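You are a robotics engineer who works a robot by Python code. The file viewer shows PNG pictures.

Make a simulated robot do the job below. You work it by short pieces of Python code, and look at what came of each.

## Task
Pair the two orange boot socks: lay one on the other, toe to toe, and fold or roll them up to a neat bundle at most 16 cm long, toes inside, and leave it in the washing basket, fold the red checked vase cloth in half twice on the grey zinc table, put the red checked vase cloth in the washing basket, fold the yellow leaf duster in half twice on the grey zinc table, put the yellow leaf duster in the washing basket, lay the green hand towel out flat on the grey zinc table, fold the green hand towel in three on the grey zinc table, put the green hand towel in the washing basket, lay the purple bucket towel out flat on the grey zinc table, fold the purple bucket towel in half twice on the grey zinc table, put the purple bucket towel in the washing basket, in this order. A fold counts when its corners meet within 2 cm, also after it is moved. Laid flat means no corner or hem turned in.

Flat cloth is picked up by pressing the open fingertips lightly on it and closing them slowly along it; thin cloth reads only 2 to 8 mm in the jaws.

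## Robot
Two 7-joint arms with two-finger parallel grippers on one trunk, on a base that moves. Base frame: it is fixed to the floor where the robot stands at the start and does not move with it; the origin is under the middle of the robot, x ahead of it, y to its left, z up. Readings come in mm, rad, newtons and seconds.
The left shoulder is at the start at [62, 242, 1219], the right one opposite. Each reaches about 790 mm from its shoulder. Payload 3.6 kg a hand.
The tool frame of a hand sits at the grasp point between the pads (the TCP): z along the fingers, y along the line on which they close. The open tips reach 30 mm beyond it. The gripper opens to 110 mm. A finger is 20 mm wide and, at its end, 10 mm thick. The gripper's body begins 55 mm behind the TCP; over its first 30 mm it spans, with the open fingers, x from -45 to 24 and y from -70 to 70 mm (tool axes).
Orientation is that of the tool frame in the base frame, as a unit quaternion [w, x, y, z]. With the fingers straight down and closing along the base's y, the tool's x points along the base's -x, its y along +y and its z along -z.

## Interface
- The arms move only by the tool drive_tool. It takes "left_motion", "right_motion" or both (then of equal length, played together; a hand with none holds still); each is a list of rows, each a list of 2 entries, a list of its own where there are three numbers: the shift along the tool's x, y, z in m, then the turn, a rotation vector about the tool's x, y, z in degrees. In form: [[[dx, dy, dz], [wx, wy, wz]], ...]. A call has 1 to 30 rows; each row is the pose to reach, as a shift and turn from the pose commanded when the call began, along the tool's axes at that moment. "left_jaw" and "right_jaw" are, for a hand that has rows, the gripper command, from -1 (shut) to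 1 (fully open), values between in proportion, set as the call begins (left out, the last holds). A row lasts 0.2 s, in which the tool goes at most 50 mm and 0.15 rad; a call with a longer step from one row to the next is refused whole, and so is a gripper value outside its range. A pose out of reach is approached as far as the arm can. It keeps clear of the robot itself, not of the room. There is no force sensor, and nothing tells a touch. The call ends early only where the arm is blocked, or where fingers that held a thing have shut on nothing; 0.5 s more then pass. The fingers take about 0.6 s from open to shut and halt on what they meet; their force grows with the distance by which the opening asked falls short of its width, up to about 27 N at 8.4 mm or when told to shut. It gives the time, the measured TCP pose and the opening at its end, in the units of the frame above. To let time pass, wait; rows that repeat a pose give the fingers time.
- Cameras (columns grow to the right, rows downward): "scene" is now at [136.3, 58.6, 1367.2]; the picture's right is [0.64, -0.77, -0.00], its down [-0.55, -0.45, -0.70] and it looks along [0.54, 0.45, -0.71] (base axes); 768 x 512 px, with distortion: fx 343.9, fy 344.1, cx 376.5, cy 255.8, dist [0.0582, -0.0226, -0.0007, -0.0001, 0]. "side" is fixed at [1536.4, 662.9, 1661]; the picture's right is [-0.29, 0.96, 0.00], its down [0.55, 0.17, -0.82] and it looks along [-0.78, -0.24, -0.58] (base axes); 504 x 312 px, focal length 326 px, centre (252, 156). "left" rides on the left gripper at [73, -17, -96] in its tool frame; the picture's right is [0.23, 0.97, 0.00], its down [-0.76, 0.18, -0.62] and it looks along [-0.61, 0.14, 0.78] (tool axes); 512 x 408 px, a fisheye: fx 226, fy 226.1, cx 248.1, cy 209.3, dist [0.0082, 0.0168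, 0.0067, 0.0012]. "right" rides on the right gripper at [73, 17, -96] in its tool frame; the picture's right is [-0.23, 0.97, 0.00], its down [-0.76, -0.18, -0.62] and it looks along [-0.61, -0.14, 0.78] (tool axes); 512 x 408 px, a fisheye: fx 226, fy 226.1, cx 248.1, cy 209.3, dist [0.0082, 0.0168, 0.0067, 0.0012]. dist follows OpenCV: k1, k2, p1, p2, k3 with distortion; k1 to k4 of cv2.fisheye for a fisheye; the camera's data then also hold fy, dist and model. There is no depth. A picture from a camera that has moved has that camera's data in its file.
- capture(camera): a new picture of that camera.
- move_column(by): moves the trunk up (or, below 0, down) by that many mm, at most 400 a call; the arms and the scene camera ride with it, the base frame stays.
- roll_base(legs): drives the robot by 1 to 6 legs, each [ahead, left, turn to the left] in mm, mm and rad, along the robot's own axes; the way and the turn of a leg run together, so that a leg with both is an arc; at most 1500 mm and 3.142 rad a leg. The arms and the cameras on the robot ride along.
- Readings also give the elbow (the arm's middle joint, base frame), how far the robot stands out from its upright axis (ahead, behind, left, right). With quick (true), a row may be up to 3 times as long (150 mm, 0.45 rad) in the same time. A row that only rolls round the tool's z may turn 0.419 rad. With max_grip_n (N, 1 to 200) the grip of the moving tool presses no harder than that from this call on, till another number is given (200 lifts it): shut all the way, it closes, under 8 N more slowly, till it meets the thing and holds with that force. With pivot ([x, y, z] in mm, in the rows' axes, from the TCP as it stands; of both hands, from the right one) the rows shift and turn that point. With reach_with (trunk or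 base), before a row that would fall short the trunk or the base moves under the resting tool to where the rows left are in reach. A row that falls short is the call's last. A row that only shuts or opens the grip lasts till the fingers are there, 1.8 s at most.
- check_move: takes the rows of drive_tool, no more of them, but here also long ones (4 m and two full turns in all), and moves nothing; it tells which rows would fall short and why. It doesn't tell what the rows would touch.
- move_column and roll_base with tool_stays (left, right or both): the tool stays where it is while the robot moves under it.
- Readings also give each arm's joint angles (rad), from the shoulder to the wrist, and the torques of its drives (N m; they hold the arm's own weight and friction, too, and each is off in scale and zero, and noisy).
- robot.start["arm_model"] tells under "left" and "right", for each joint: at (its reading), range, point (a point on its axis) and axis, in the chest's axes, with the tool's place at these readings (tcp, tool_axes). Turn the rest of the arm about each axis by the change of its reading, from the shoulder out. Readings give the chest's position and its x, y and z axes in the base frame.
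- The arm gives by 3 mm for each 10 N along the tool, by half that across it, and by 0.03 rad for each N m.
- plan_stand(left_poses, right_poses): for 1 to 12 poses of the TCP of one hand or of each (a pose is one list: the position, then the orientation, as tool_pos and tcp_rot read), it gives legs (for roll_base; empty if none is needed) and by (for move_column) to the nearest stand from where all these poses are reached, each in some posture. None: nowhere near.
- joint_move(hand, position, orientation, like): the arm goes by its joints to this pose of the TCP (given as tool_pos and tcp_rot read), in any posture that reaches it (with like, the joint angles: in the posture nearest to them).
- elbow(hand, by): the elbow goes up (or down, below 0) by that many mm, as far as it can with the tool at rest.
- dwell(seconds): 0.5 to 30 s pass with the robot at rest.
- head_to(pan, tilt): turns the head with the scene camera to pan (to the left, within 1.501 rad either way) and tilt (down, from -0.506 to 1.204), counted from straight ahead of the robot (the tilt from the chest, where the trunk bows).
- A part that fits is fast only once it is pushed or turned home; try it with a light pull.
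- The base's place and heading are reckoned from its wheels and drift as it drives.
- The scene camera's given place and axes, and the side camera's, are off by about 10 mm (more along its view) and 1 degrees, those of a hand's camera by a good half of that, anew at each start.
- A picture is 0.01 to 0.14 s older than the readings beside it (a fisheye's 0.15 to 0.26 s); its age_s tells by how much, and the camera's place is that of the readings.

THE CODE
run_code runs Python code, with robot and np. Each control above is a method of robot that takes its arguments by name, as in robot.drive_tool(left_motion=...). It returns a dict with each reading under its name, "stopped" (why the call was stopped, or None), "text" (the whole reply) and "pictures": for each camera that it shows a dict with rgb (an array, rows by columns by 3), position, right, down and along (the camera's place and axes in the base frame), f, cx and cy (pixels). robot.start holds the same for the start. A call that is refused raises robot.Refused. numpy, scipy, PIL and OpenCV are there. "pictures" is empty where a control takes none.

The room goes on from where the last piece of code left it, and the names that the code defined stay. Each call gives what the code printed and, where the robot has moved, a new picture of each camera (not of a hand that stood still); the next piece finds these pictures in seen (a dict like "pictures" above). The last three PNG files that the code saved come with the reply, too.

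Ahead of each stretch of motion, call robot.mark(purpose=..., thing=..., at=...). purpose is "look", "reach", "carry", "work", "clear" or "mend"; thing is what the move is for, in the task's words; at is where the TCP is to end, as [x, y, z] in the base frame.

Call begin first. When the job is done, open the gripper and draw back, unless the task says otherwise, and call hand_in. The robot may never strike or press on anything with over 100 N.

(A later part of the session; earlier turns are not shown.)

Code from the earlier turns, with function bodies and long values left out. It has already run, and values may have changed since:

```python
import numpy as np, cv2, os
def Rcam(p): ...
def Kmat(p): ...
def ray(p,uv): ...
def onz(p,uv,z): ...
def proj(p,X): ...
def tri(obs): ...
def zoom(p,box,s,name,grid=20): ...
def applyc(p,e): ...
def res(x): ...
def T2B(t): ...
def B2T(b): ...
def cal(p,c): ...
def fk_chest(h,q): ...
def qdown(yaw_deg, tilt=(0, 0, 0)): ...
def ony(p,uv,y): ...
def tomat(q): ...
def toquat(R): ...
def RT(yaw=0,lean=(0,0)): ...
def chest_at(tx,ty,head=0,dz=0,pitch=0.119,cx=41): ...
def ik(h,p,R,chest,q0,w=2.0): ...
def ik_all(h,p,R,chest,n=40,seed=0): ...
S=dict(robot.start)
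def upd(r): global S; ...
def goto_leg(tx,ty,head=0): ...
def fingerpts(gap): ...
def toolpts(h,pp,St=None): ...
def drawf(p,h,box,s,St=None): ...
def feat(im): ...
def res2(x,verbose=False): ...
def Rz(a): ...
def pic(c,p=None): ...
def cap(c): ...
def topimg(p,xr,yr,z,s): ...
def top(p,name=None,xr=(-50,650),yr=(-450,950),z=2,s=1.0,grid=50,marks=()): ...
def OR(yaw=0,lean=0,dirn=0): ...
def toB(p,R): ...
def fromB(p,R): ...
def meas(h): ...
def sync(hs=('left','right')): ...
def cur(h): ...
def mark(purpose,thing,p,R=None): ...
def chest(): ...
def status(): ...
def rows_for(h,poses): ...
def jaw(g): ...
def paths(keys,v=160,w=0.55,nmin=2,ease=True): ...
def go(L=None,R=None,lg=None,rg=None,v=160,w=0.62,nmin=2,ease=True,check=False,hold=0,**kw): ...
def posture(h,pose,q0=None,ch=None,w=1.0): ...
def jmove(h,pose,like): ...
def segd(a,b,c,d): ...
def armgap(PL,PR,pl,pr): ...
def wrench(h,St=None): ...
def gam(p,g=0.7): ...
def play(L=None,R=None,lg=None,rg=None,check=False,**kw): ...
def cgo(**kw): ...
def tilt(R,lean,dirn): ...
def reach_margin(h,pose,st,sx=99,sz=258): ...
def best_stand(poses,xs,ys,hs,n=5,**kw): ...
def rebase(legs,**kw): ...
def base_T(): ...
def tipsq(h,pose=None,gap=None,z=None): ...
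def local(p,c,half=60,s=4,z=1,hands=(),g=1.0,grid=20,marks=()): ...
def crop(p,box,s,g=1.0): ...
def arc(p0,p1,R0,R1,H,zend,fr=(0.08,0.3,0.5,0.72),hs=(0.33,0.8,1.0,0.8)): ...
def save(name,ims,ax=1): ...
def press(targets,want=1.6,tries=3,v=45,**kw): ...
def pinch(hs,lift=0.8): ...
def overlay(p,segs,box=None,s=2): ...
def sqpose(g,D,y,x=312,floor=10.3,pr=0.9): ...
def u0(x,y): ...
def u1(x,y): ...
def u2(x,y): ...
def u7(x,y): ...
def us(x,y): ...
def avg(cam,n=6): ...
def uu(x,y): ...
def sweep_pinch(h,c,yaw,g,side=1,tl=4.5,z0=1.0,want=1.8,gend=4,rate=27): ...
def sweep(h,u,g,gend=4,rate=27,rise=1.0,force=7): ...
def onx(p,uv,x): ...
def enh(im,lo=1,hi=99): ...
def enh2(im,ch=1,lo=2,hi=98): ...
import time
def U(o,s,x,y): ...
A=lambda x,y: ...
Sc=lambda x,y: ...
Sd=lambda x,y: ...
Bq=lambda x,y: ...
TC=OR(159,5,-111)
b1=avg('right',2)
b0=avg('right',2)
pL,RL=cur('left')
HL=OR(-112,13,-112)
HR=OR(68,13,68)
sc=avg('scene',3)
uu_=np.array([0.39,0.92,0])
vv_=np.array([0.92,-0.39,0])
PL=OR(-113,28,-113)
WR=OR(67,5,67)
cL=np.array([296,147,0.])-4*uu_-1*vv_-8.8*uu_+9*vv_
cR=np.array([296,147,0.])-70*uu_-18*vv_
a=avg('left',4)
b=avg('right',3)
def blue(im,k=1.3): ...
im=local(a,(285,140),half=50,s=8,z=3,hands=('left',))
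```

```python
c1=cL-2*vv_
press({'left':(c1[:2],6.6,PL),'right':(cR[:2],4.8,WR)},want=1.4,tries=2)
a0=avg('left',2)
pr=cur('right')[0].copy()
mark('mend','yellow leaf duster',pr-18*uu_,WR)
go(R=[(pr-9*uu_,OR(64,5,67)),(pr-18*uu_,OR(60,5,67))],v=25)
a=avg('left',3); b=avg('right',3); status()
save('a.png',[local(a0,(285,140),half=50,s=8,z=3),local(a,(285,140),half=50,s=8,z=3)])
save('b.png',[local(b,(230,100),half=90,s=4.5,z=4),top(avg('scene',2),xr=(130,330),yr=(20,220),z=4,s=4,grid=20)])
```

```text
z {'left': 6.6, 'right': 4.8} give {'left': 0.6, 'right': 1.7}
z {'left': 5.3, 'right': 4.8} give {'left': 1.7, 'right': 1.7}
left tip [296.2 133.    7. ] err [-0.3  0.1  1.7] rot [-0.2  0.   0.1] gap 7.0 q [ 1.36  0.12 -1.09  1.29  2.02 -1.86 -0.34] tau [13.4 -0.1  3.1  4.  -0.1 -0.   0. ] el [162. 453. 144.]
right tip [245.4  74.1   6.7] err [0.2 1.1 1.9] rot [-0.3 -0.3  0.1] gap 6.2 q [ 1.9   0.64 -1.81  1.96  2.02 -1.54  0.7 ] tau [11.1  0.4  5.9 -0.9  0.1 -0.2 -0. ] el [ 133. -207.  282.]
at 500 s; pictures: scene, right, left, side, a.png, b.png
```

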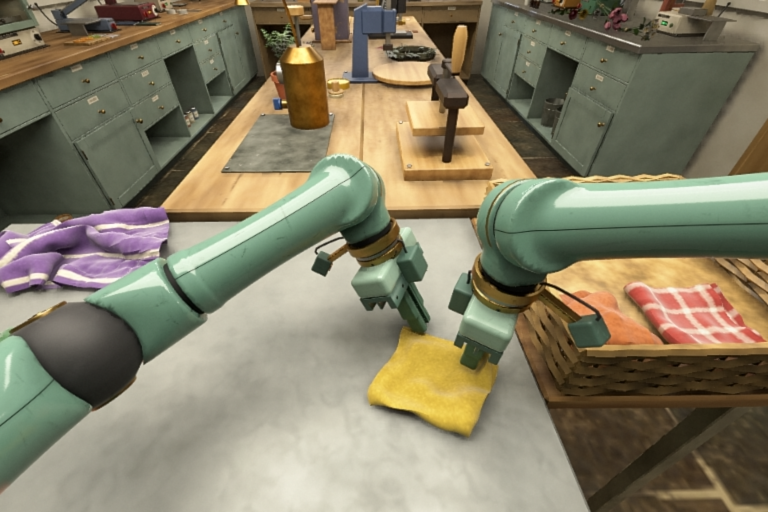

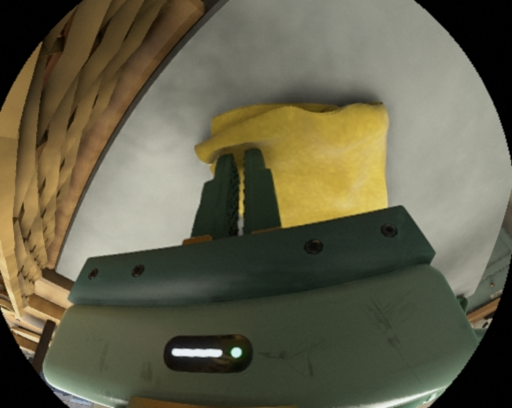

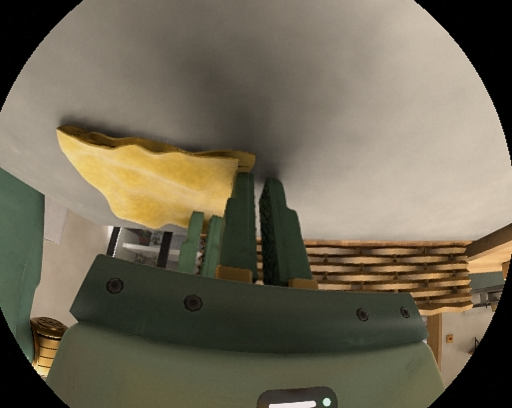

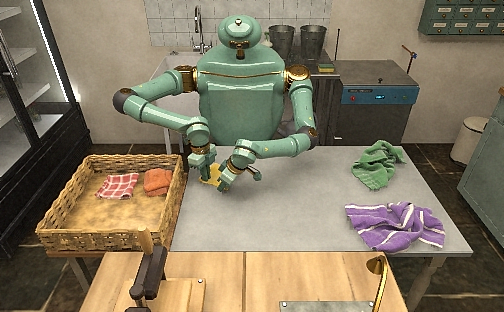

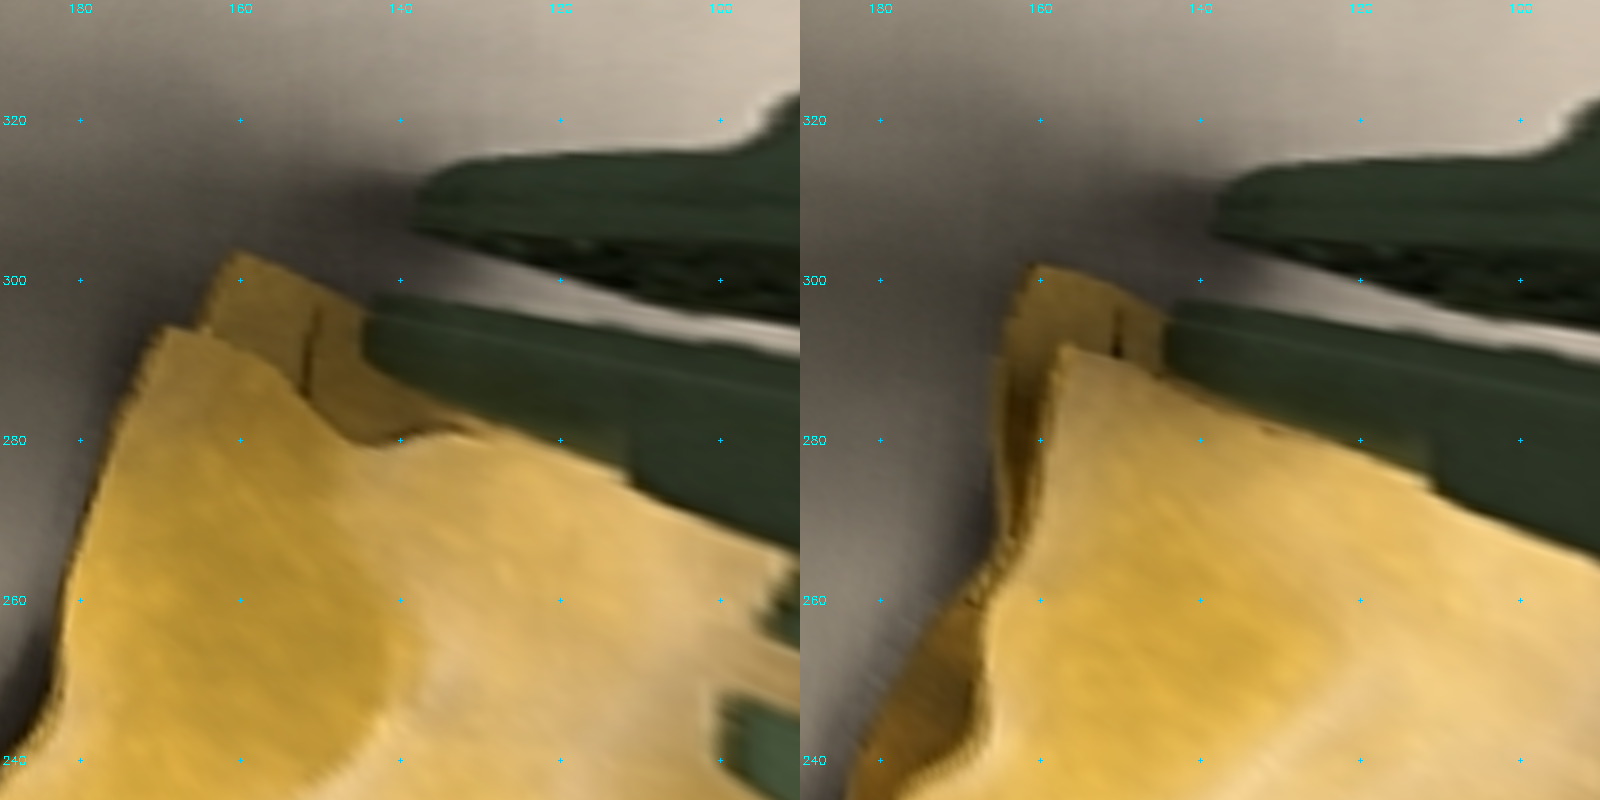

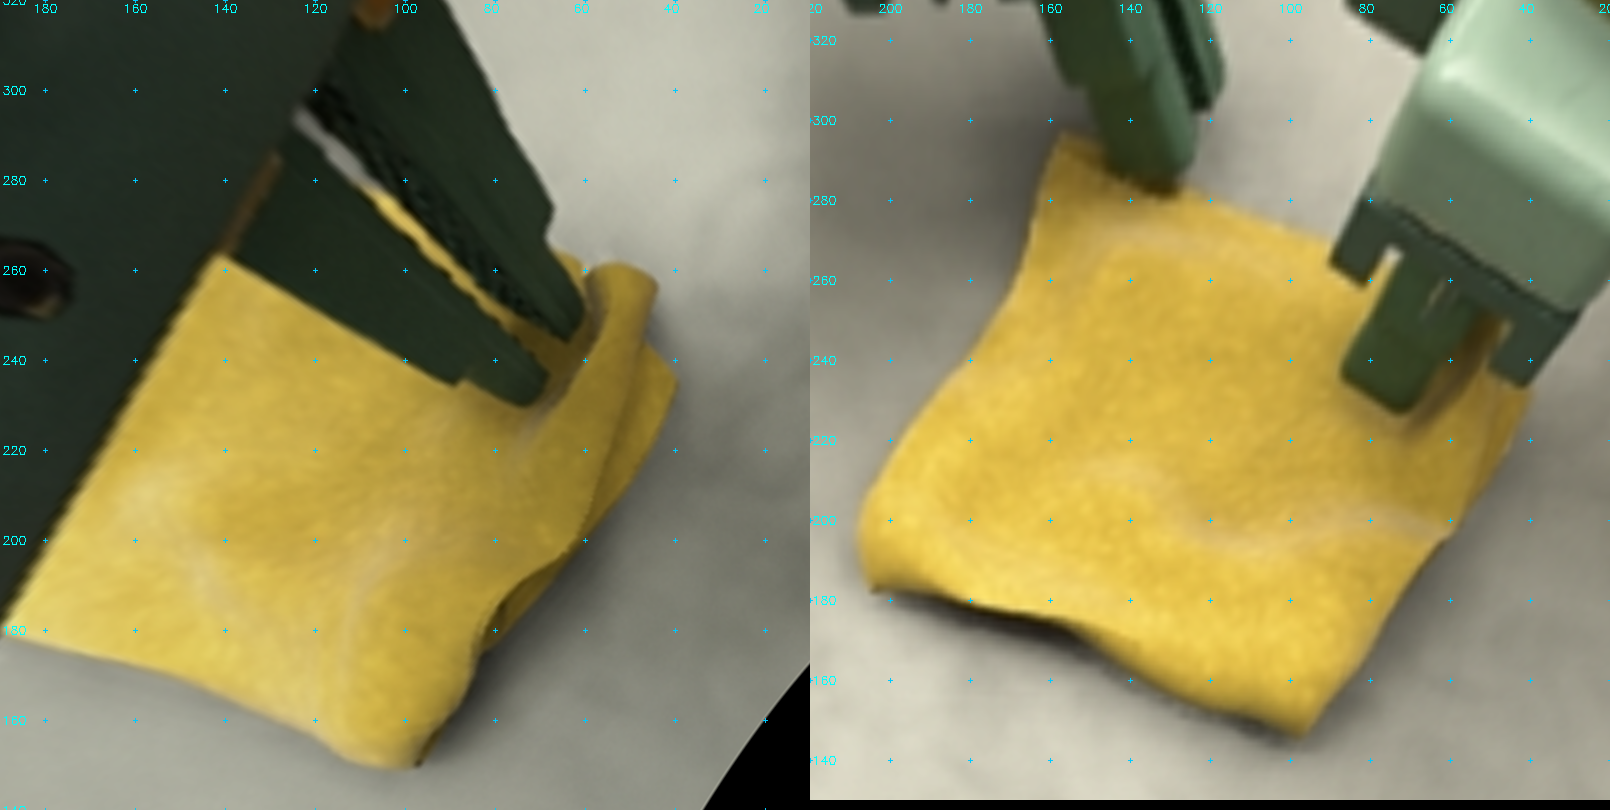

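```python
go(R=[(pr-25*uu_,OR(58,5,67))],v=25)
a0=avg('left',2)
pl=cur('left')[0].copy(); pr2=cur('right')[0].copy()
HL=OR(-109,13,-109); HR=OR(71,13,71)
mark('clear','yellow leaf duster',[172,112,45],HR)
cgo(L=[(pl+[0,0,0.5],PL),(pl+[2,5,18],PL),([262,170,48],OR(-112,22,-112)),([205,192,48],HL)],R=[(pr2+[0,0,16],OR(58,5,67)),(pr2+[-6,4,36],OR(60,5,67)),([205,92,50],OR(66,9,68)),([178,112,48],HR)],v=[60,70,130,110])
a=avg('left',4); b=avg('right',3); sc=avg('scene',3); status()
im=local(a,(280,150),half=50,s=8,z=3)
save('a.png',[im,blue(im)])
save('b.png',[top(a,xr=(130,330),yr=(30,230),z=4,s=4,grid=20),top(b,xr=(130,330),yr=(30,230),z=4,s=4,grid=20)])
save('c.png',[top(sc,xr=(130,330),yr=(30,230),z=4,s=4,grid=20),local(a0,(280,150),half=50,s=8,z=3)])
```

```text
left tip [205.  192.3  48.8] err [0.  0.3 0.8] rot [-0.1  0.   0. ] gap 7.0 q [ 1.54  0.33 -1.28  1.87  2.15 -1.99  0.25] tau [13.3  0.3  4.7  2.2  0.1  0.3  0.1] el [168. 515. 194.]
right tip [178.1 112.9  48.8] err [0.1 0.9 0.8] rot [-0.1 -0.2 -0.2] gap 6.2 q [ 1.94  0.69 -1.72  2.25  1.98 -1.47  0.75] tau [11.4 -0.8  7.2 -0.7 -0.2  0.2 -0. ] el [ 124. -219.  296.]
at 504 s; pictures: scene, right, left, side, a.png, b.png, c.png
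```

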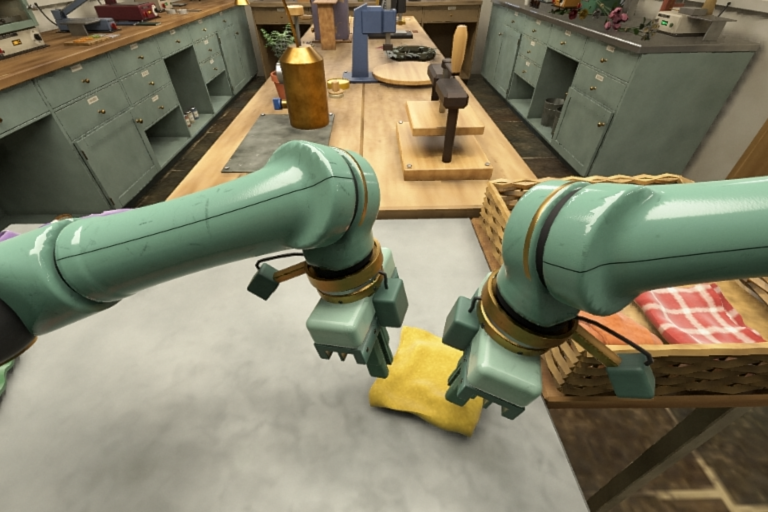

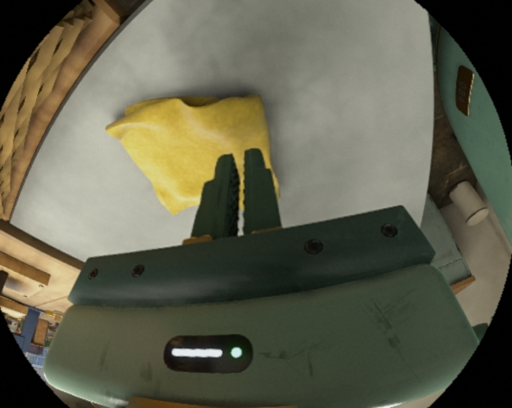

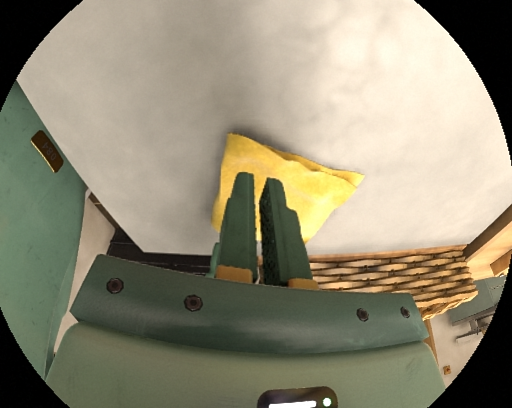

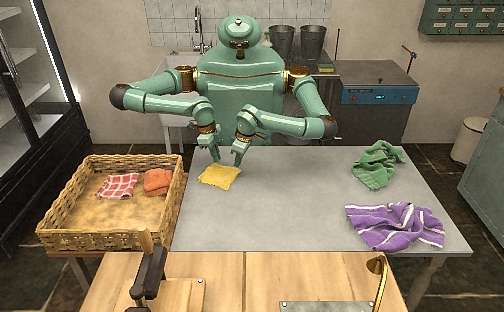

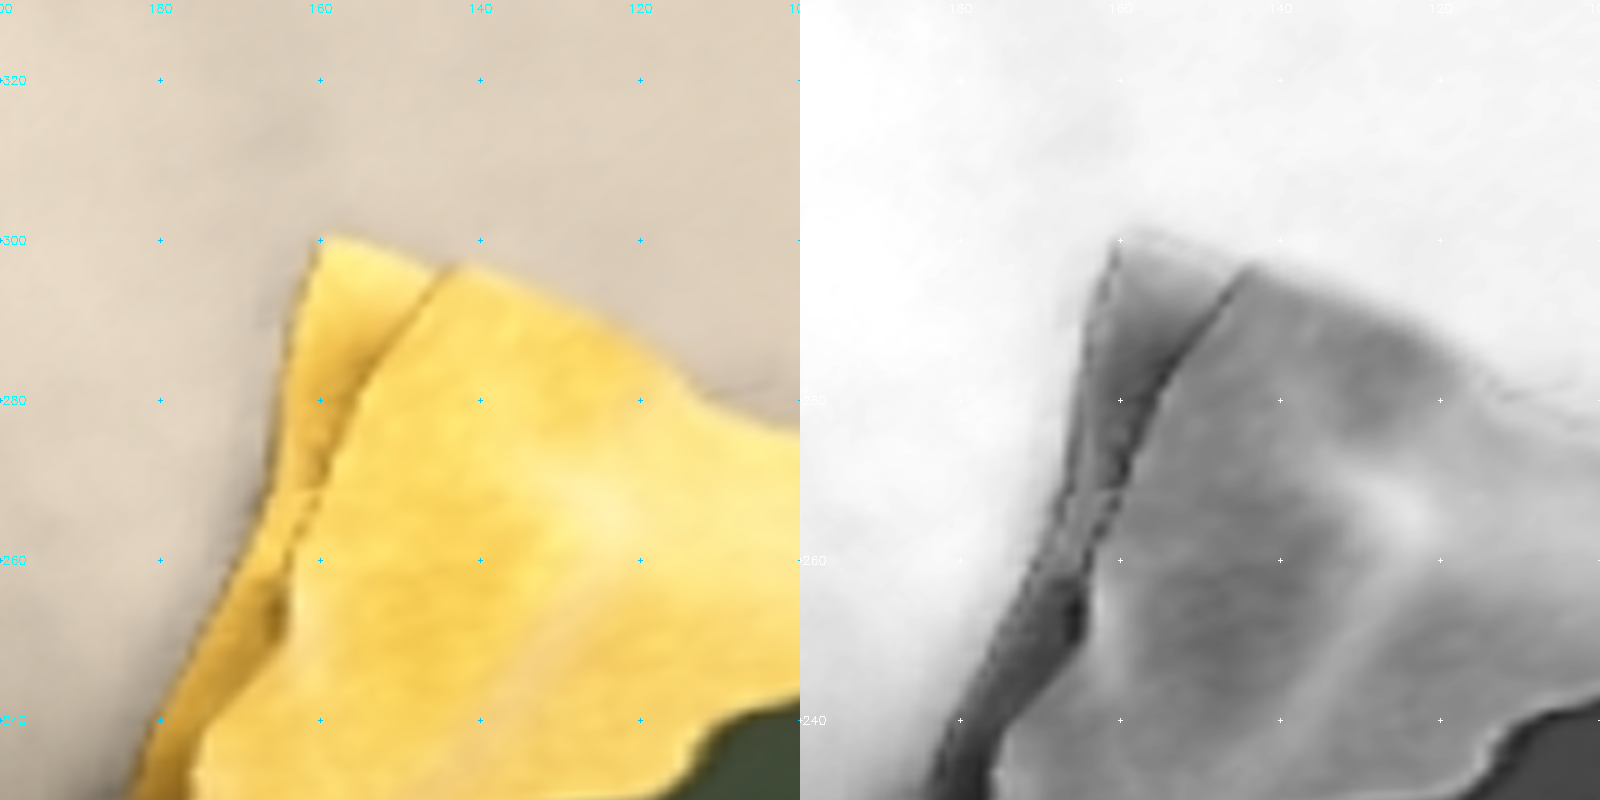

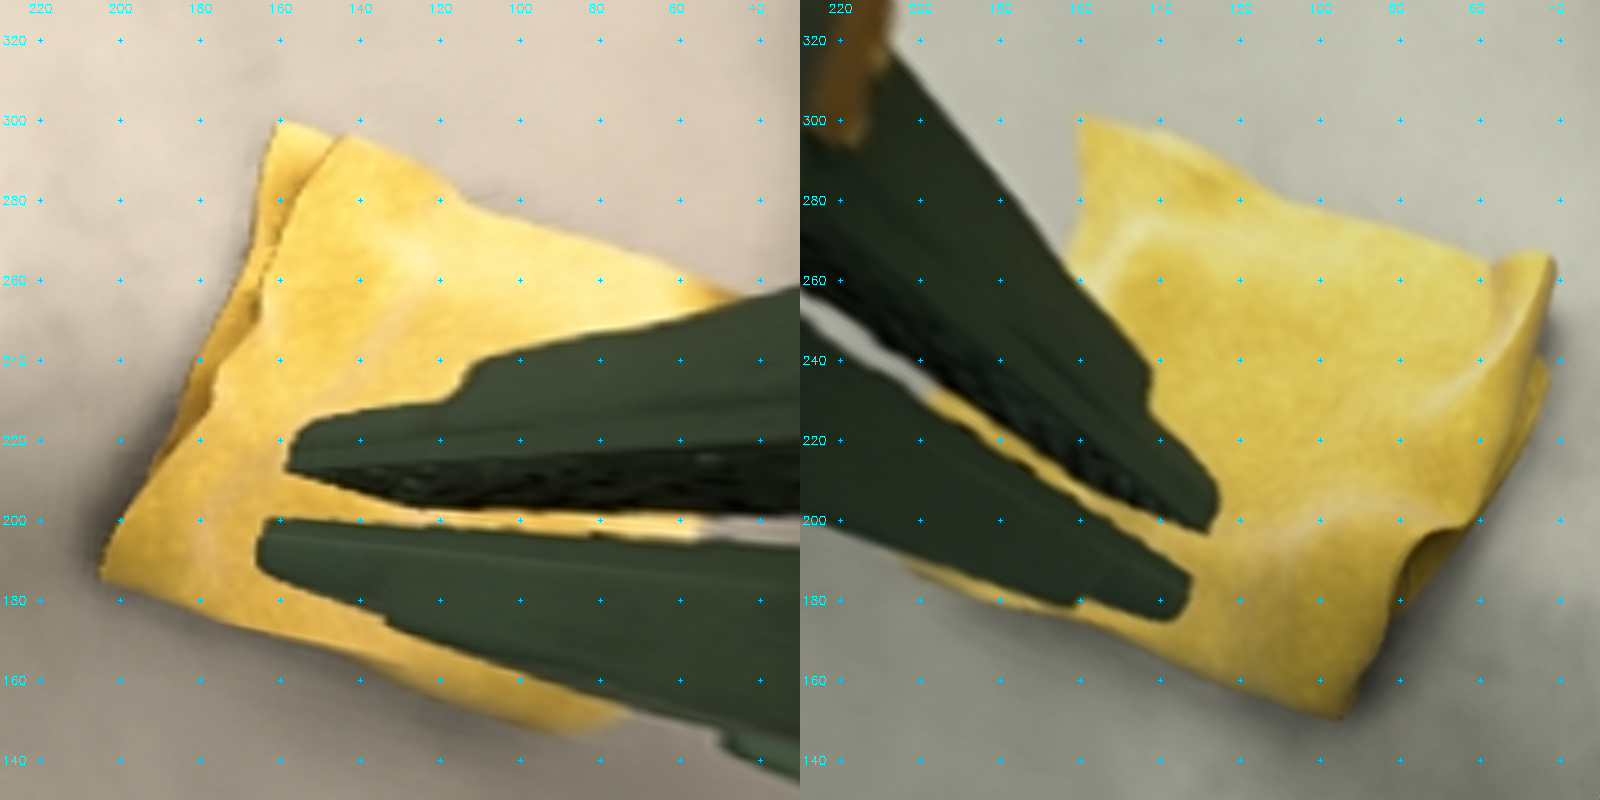

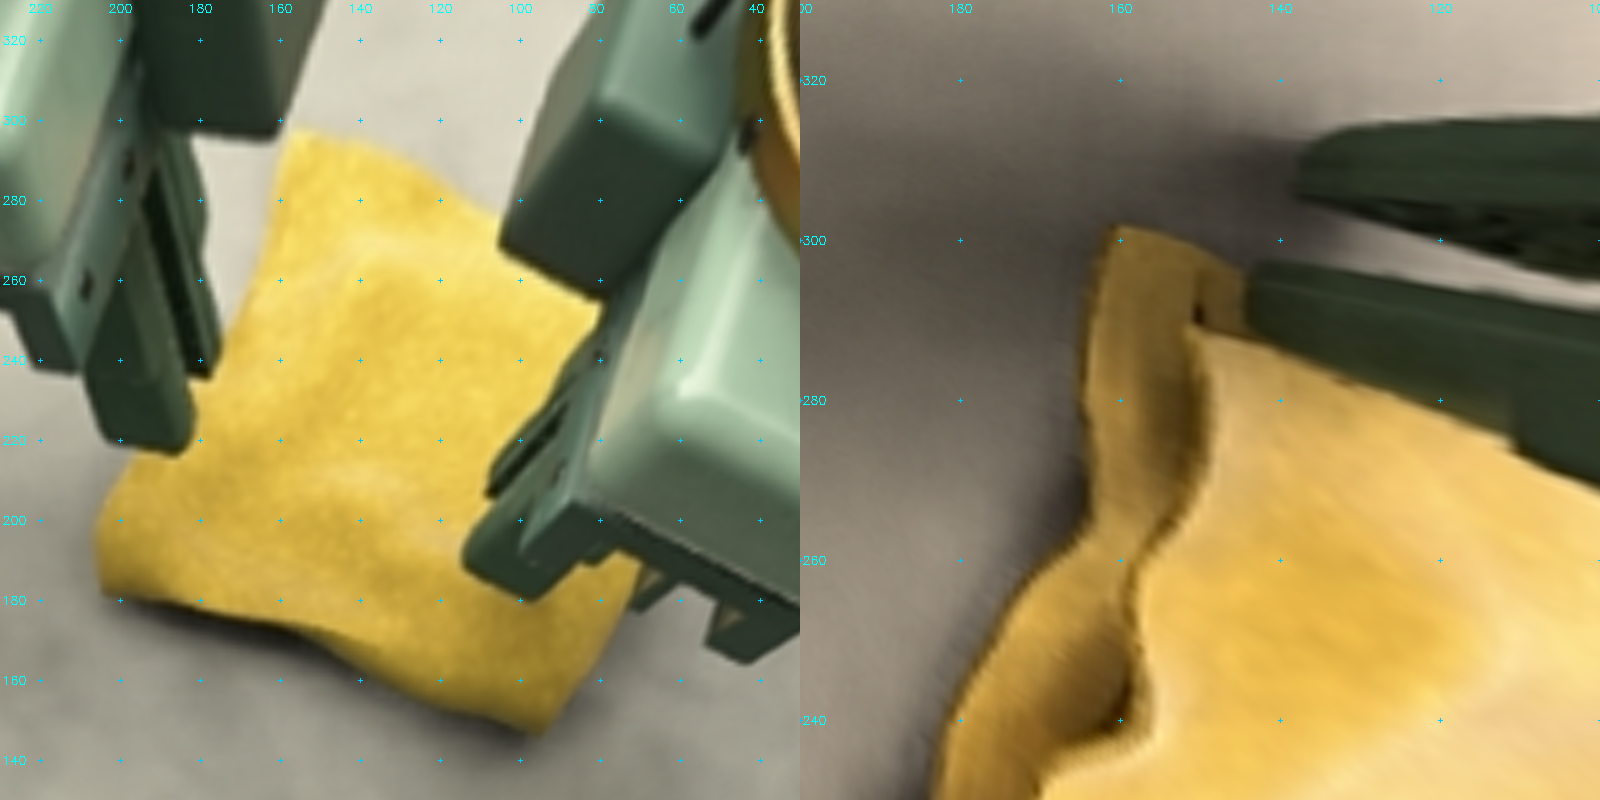

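```python
status()
v2=np.array([0.957,-0.29,0]); u2=np.array([0.29,0.957,0])
GL=tilt(OR(-107,18,-107),5,-17); GR=tilt(OR(73,4,73),5,-17)
cL=np.array([186,179,0.]); cR=np.array([164,107,0.])
mark('reach','yellow leaf duster',[164,107,4],GR)
cgo(L=[(cL+[4,3,36],GL),(cL+[0,0,25],GL)],R=[(cR+[3,1,36],GR),(cR+[0,0,25],GR)],lg=30,rg=30,v=[80,60],max_grip_n=200)
a=avg('left',2); b=avg('right',2); status()
save('a.png',[local(a,(200,170),half=60,s=6,z=7,hands=('left',)),local(b,(185,105),half=60,s=6,z=7,hands=('right',))])
```

```text
left tip [205.  192.3  48.8] err [0.  0.3 0.8] rot [-0.1  0.   0. ] gap 7.0 q [ 1.54  0.33 -1.28  1.87  2.15 -1.99  0.25] tau [13.3  0.3  4.7  2.2  0.1  0.3  0.1] el [168. 515. 194.]
right tip [178.1 112.9  48.8] err [0.1 0.9 0.8] rot [-0.1 -0.2 -0.2] gap 6.2 q [ 1.94  0.69 -1.72  2.25  1.98 -1.47  0.75] tau [11.4 -0.8  7.2 -0.7 -0.2  0.2 -0. ] el [ 124. -219.  296.]
left tip [186.3 178.5  26.7] err [ 0.3 -0.5  1.7] rot [-0.1  0.4 -0.1] gap 29.9 q [ 1.41  0.37 -1.25  2.    1.94 -1.87  0.27] tau [12.   0.1  4.3  2.9  0.   0.3 -0. ] el [155. 526. 157.]
right tip [164.5 107.5  25.5] err [0.5 0.5 0.5] rot [-0.1 -0.1  0. ] gap 30.2 q [ 1.98  0.55 -1.83  2.27  1.96 -1.57  0.9 ] tau [11.1 -0.3  6.6 -1.  -0.3  0.1 -0.1] el [ 143. -183.  309.]
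at 505 s; pictures: scene, right, left, side, a.png
```

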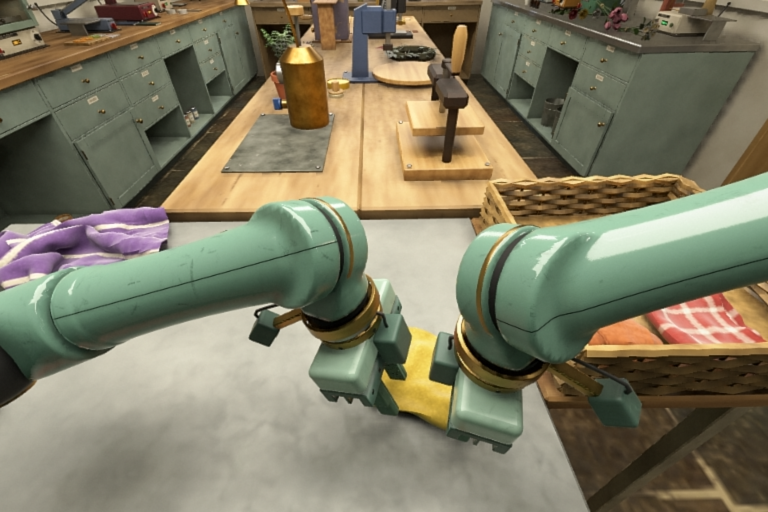

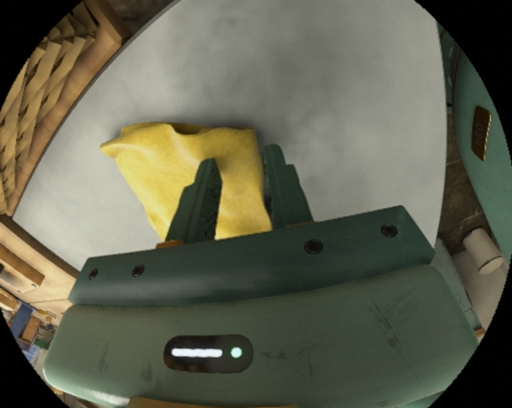

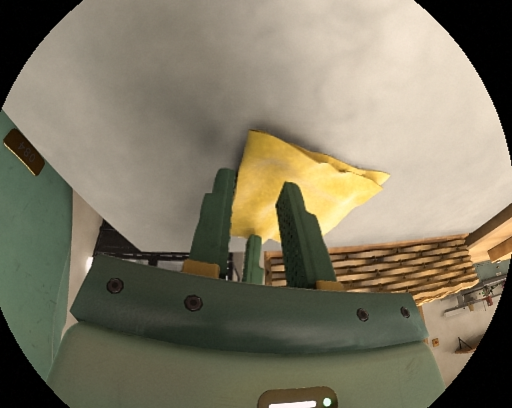

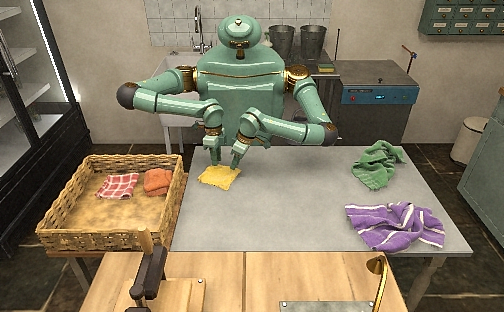

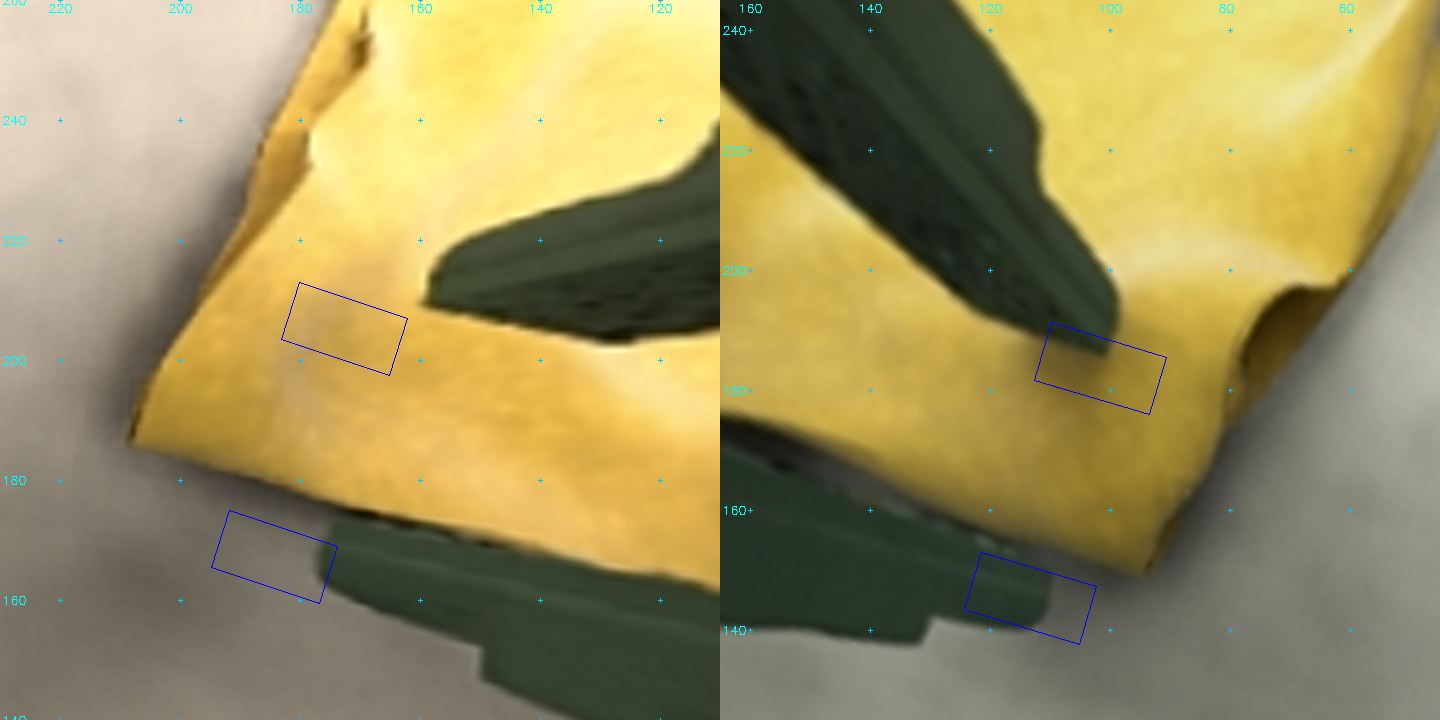

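```python
cL=cL+2*v2
press({'left':(cL[:2],4.6,GL),'right':(cR[:2],3.6,GR)},want=1.3,tries=2)
PLs=sweep('left',v2,30); PRs=sweep('right',v2,30)
play(L=PLs,R=PRs,lg=0,rg=0,max_grip_n=7)
print(S['left_finger_gap'],S['right_finger_gap'])
play(L=[(cur('left')[0]+[0,0,1],GL)],R=[(cur('right')[0]+[0,0,1],GR)],lg=0,rg=0,max_grip_n=22)
a=avg('left',3); b=avg('right',3); status()
save('a.png',[top(a,xr=(130,330),yr=(30,230),z=4,s=4,grid=20),top(b,xr=(130,330),yr=(30,230),z=4,s=4,grid=20)])
save('b.png',[crop(a,(190,110,420,270),4),crop(b,(80,100,310,260),4)])
```

```text
z {'left': 4.6, 'right': 3.6} give {'left': 1.4, 'right': 0.9}
9.6 11.4
left tip [200.6 175.6   7.2] err [0.2 0.9 0.6] rot [-0.3 -0.1 -0. ] gap 3.6 q [ 1.35  0.35 -1.24  1.94  1.87 -1.87  0.2 ] tau [11.4  0.2  4.1  2.8 -0.1  0.1  0.1] el [151. 522. 141.]
right tip [176.7 103.3   7.5] err [0.3 0.1 1.9] rot [-0.1  0.  -0.1] gap 6.5 q [ 1.93  0.56 -1.85  2.22  1.9  -1.56  0.85] tau [10.1 -0.5  5.1 -0.2 -0.1  0.1  0. ] el [ 144. -187.  294.]
at 509 s; pictures: scene, right, left, side, a.png, b.png
```

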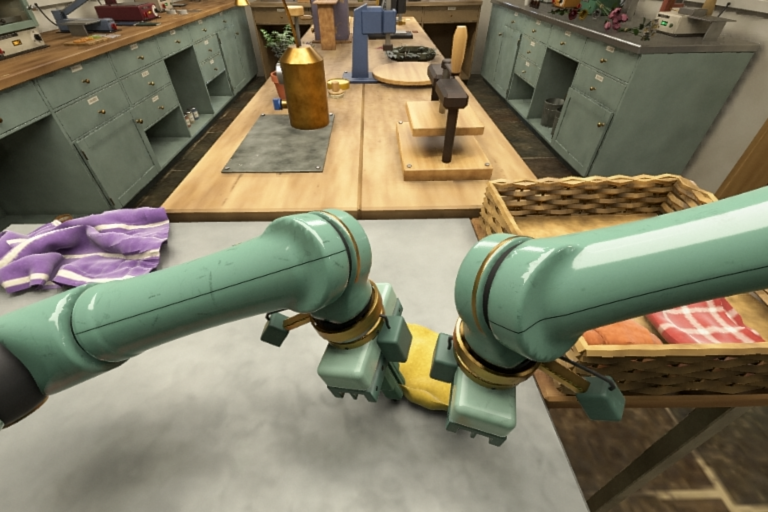

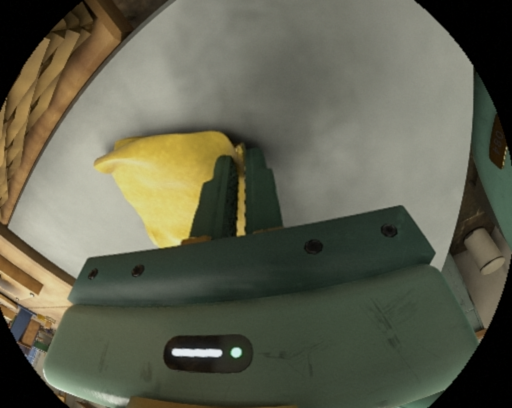

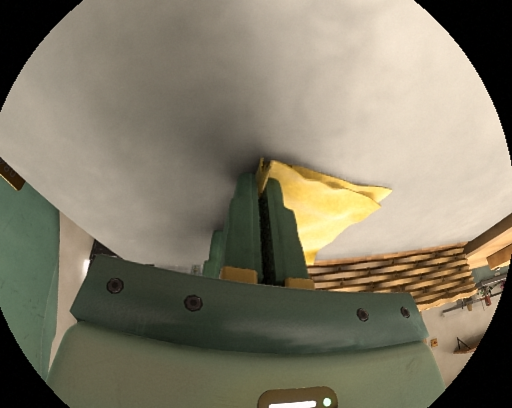

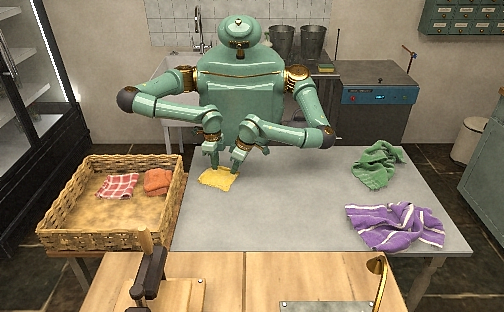

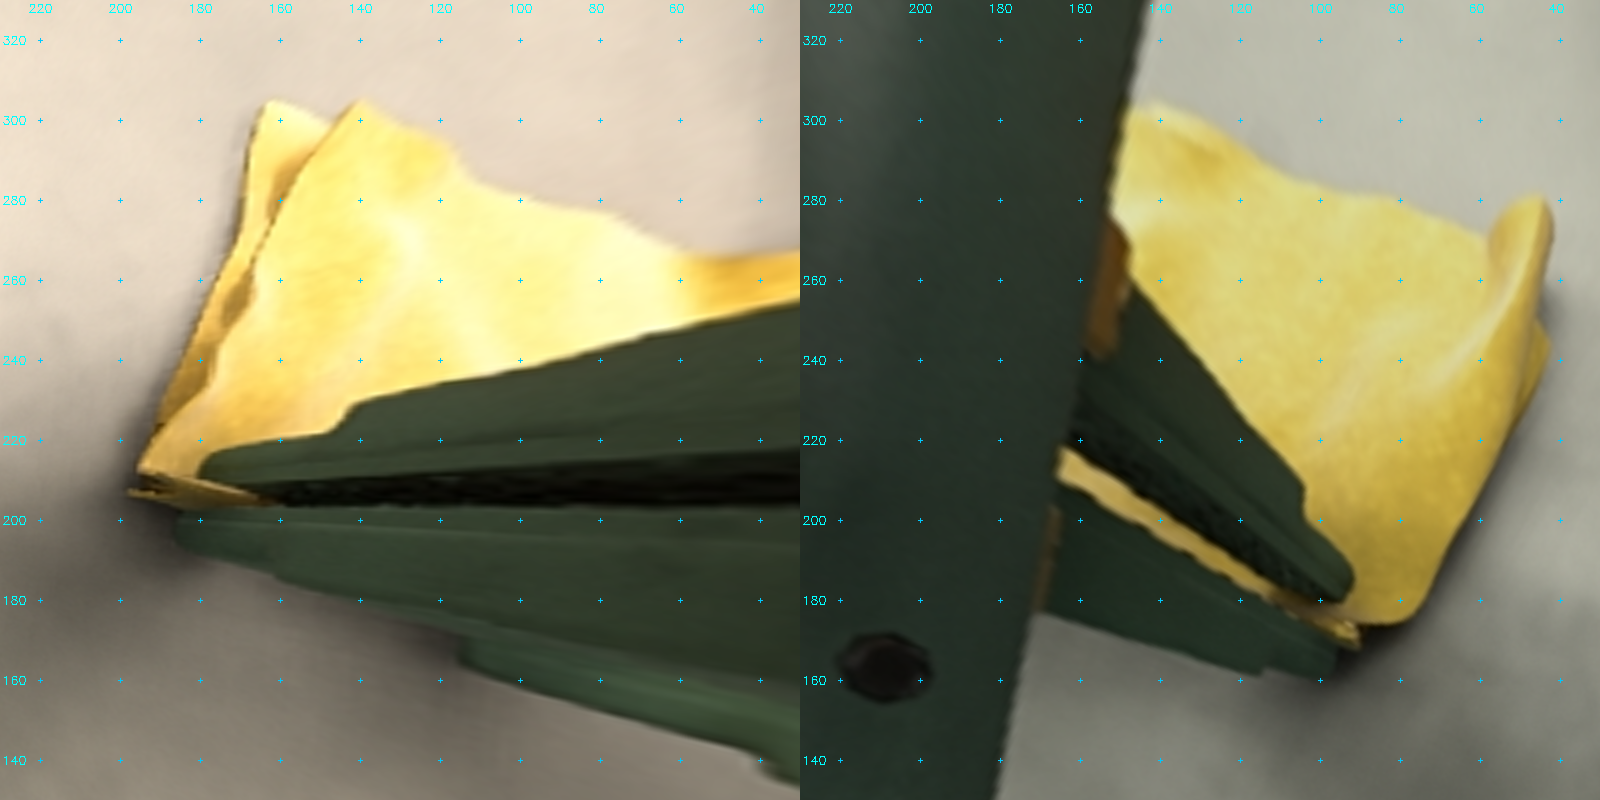

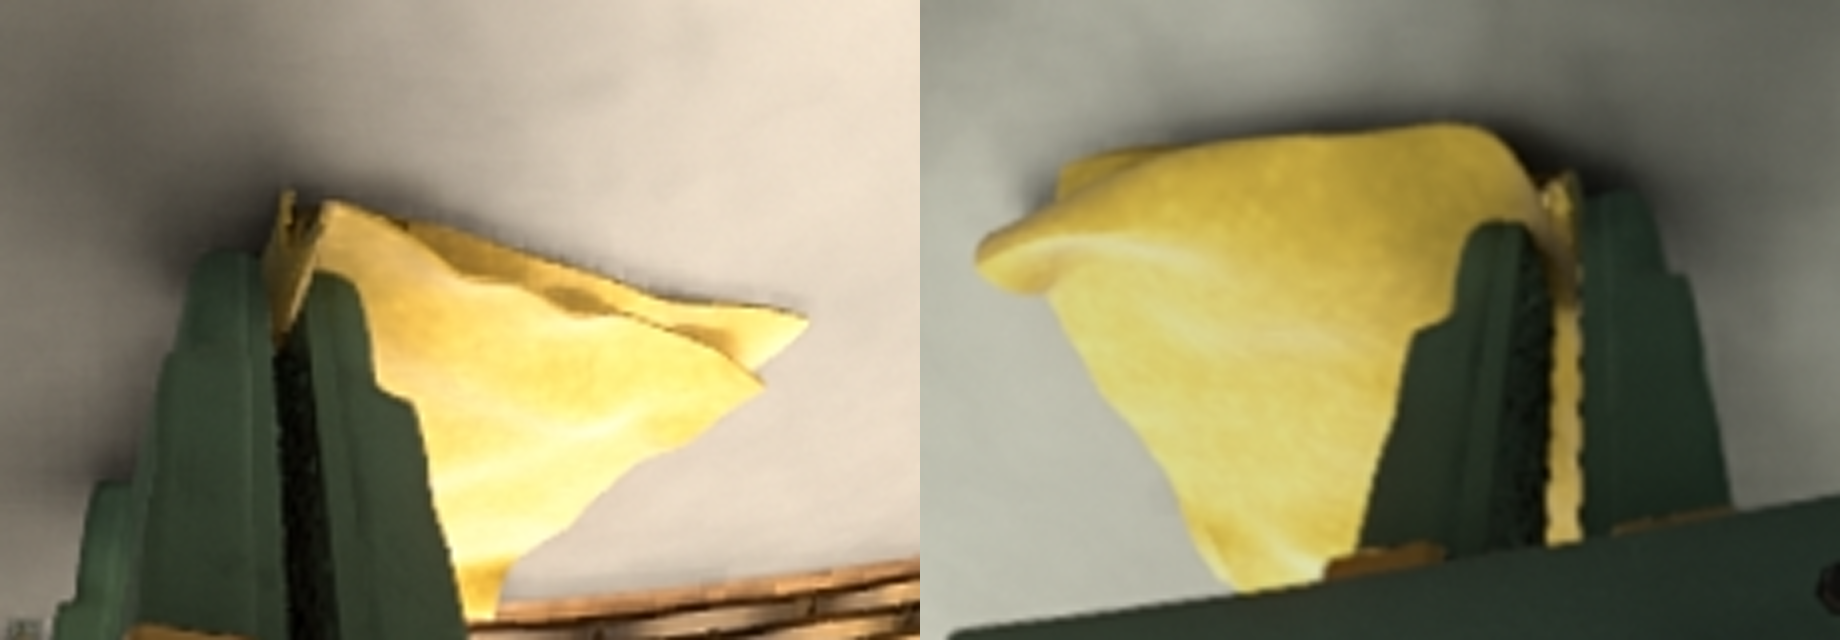

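```python
def pair_init(yaw0,lean0=0):
    pl,Rl=cur('left'); pr,Rr=cur('right'); c=(pl+pr)/2
    M=tilt(np.eye(3),lean0,yaw0)@Rz(np.radians(yaw0))
    d=Rz(np.radians(yaw0)).T@(pl-pr)/2
    return dict(d=d,Rl=M.T@Rl,Rr=M.T@Rr),c
def pair(G,c,yaw=0,lean=0,spread=0):
    Z=Rz(np.radians(yaw)); M=tilt(np.eye(3),lean,yaw)@Z; c=np.array(c,float); d=Z@(G['d']+[0,spread/2,0])
    return (c+d,M@G['Rl']),(c-d,M@G['Rr'])
def pgo(G,keys,v=120,w=0.6,**kw):
    P=[pair(G,*k) for k in keys]
    return cgo(L=[p[0] for p in P],R=[p[1] for p in P],v=v,w=w,**kw)
GY,c0=pair_init(-17,5); print(GY['d'],c0)
mark('carry','yellow leaf duster',[410,-307,20],GR)
pgo(GY,[(c0+[4,-1,28],-17,5),(c0+[45,-8,95],-14,4),([275,150,175],-5,4),([290,165,218],0,6)],v=[70,120,150,120])
time.sleep(1.0)
a=avg('left',2); b=avg('right',2); sc=avg('scene',2); sd=avg('side',6); status()
save('a.png',[crop(sc,(330,140,490,320),6)])
save('b.png',[crop(a,(200,60,330,230),6),crop(b,(170,50,300,220),6)])
save('c.png',[crop(sd,(190,120,260,190),14)])
```

```text
[ 0.99394239 37.64553131  0.5       ] [188.398 138.94    6.1  ]
left tip [289.8 203.6 217.9] err [-1.2  1.  -0.6] rot [ 0.1 -0.   0. ] gap 3.4 q [ 1.9   0.34 -1.19  1.59  2.37 -2.04  0.4 ] tau [13.8  1.3  4.6 -0.1 -0.1  0.2  0.1] el [172. 517. 306.]
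right tip [288.7 127.1 217.1] err [-0.4 -0.3 -0.4] rot [-0.1 -0.1 -0. ] gap 3.4 q [ 2.24  0.41 -1.62  1.6   2.55 -1.93  0.24] tau [13.4  0.8  7.2 -2.7 -0.3 -0.  -0.1] el [ 134. -143.  390.]
at 512 s; pictures: scene, right, left, side, a.png, b.png, c.png
```

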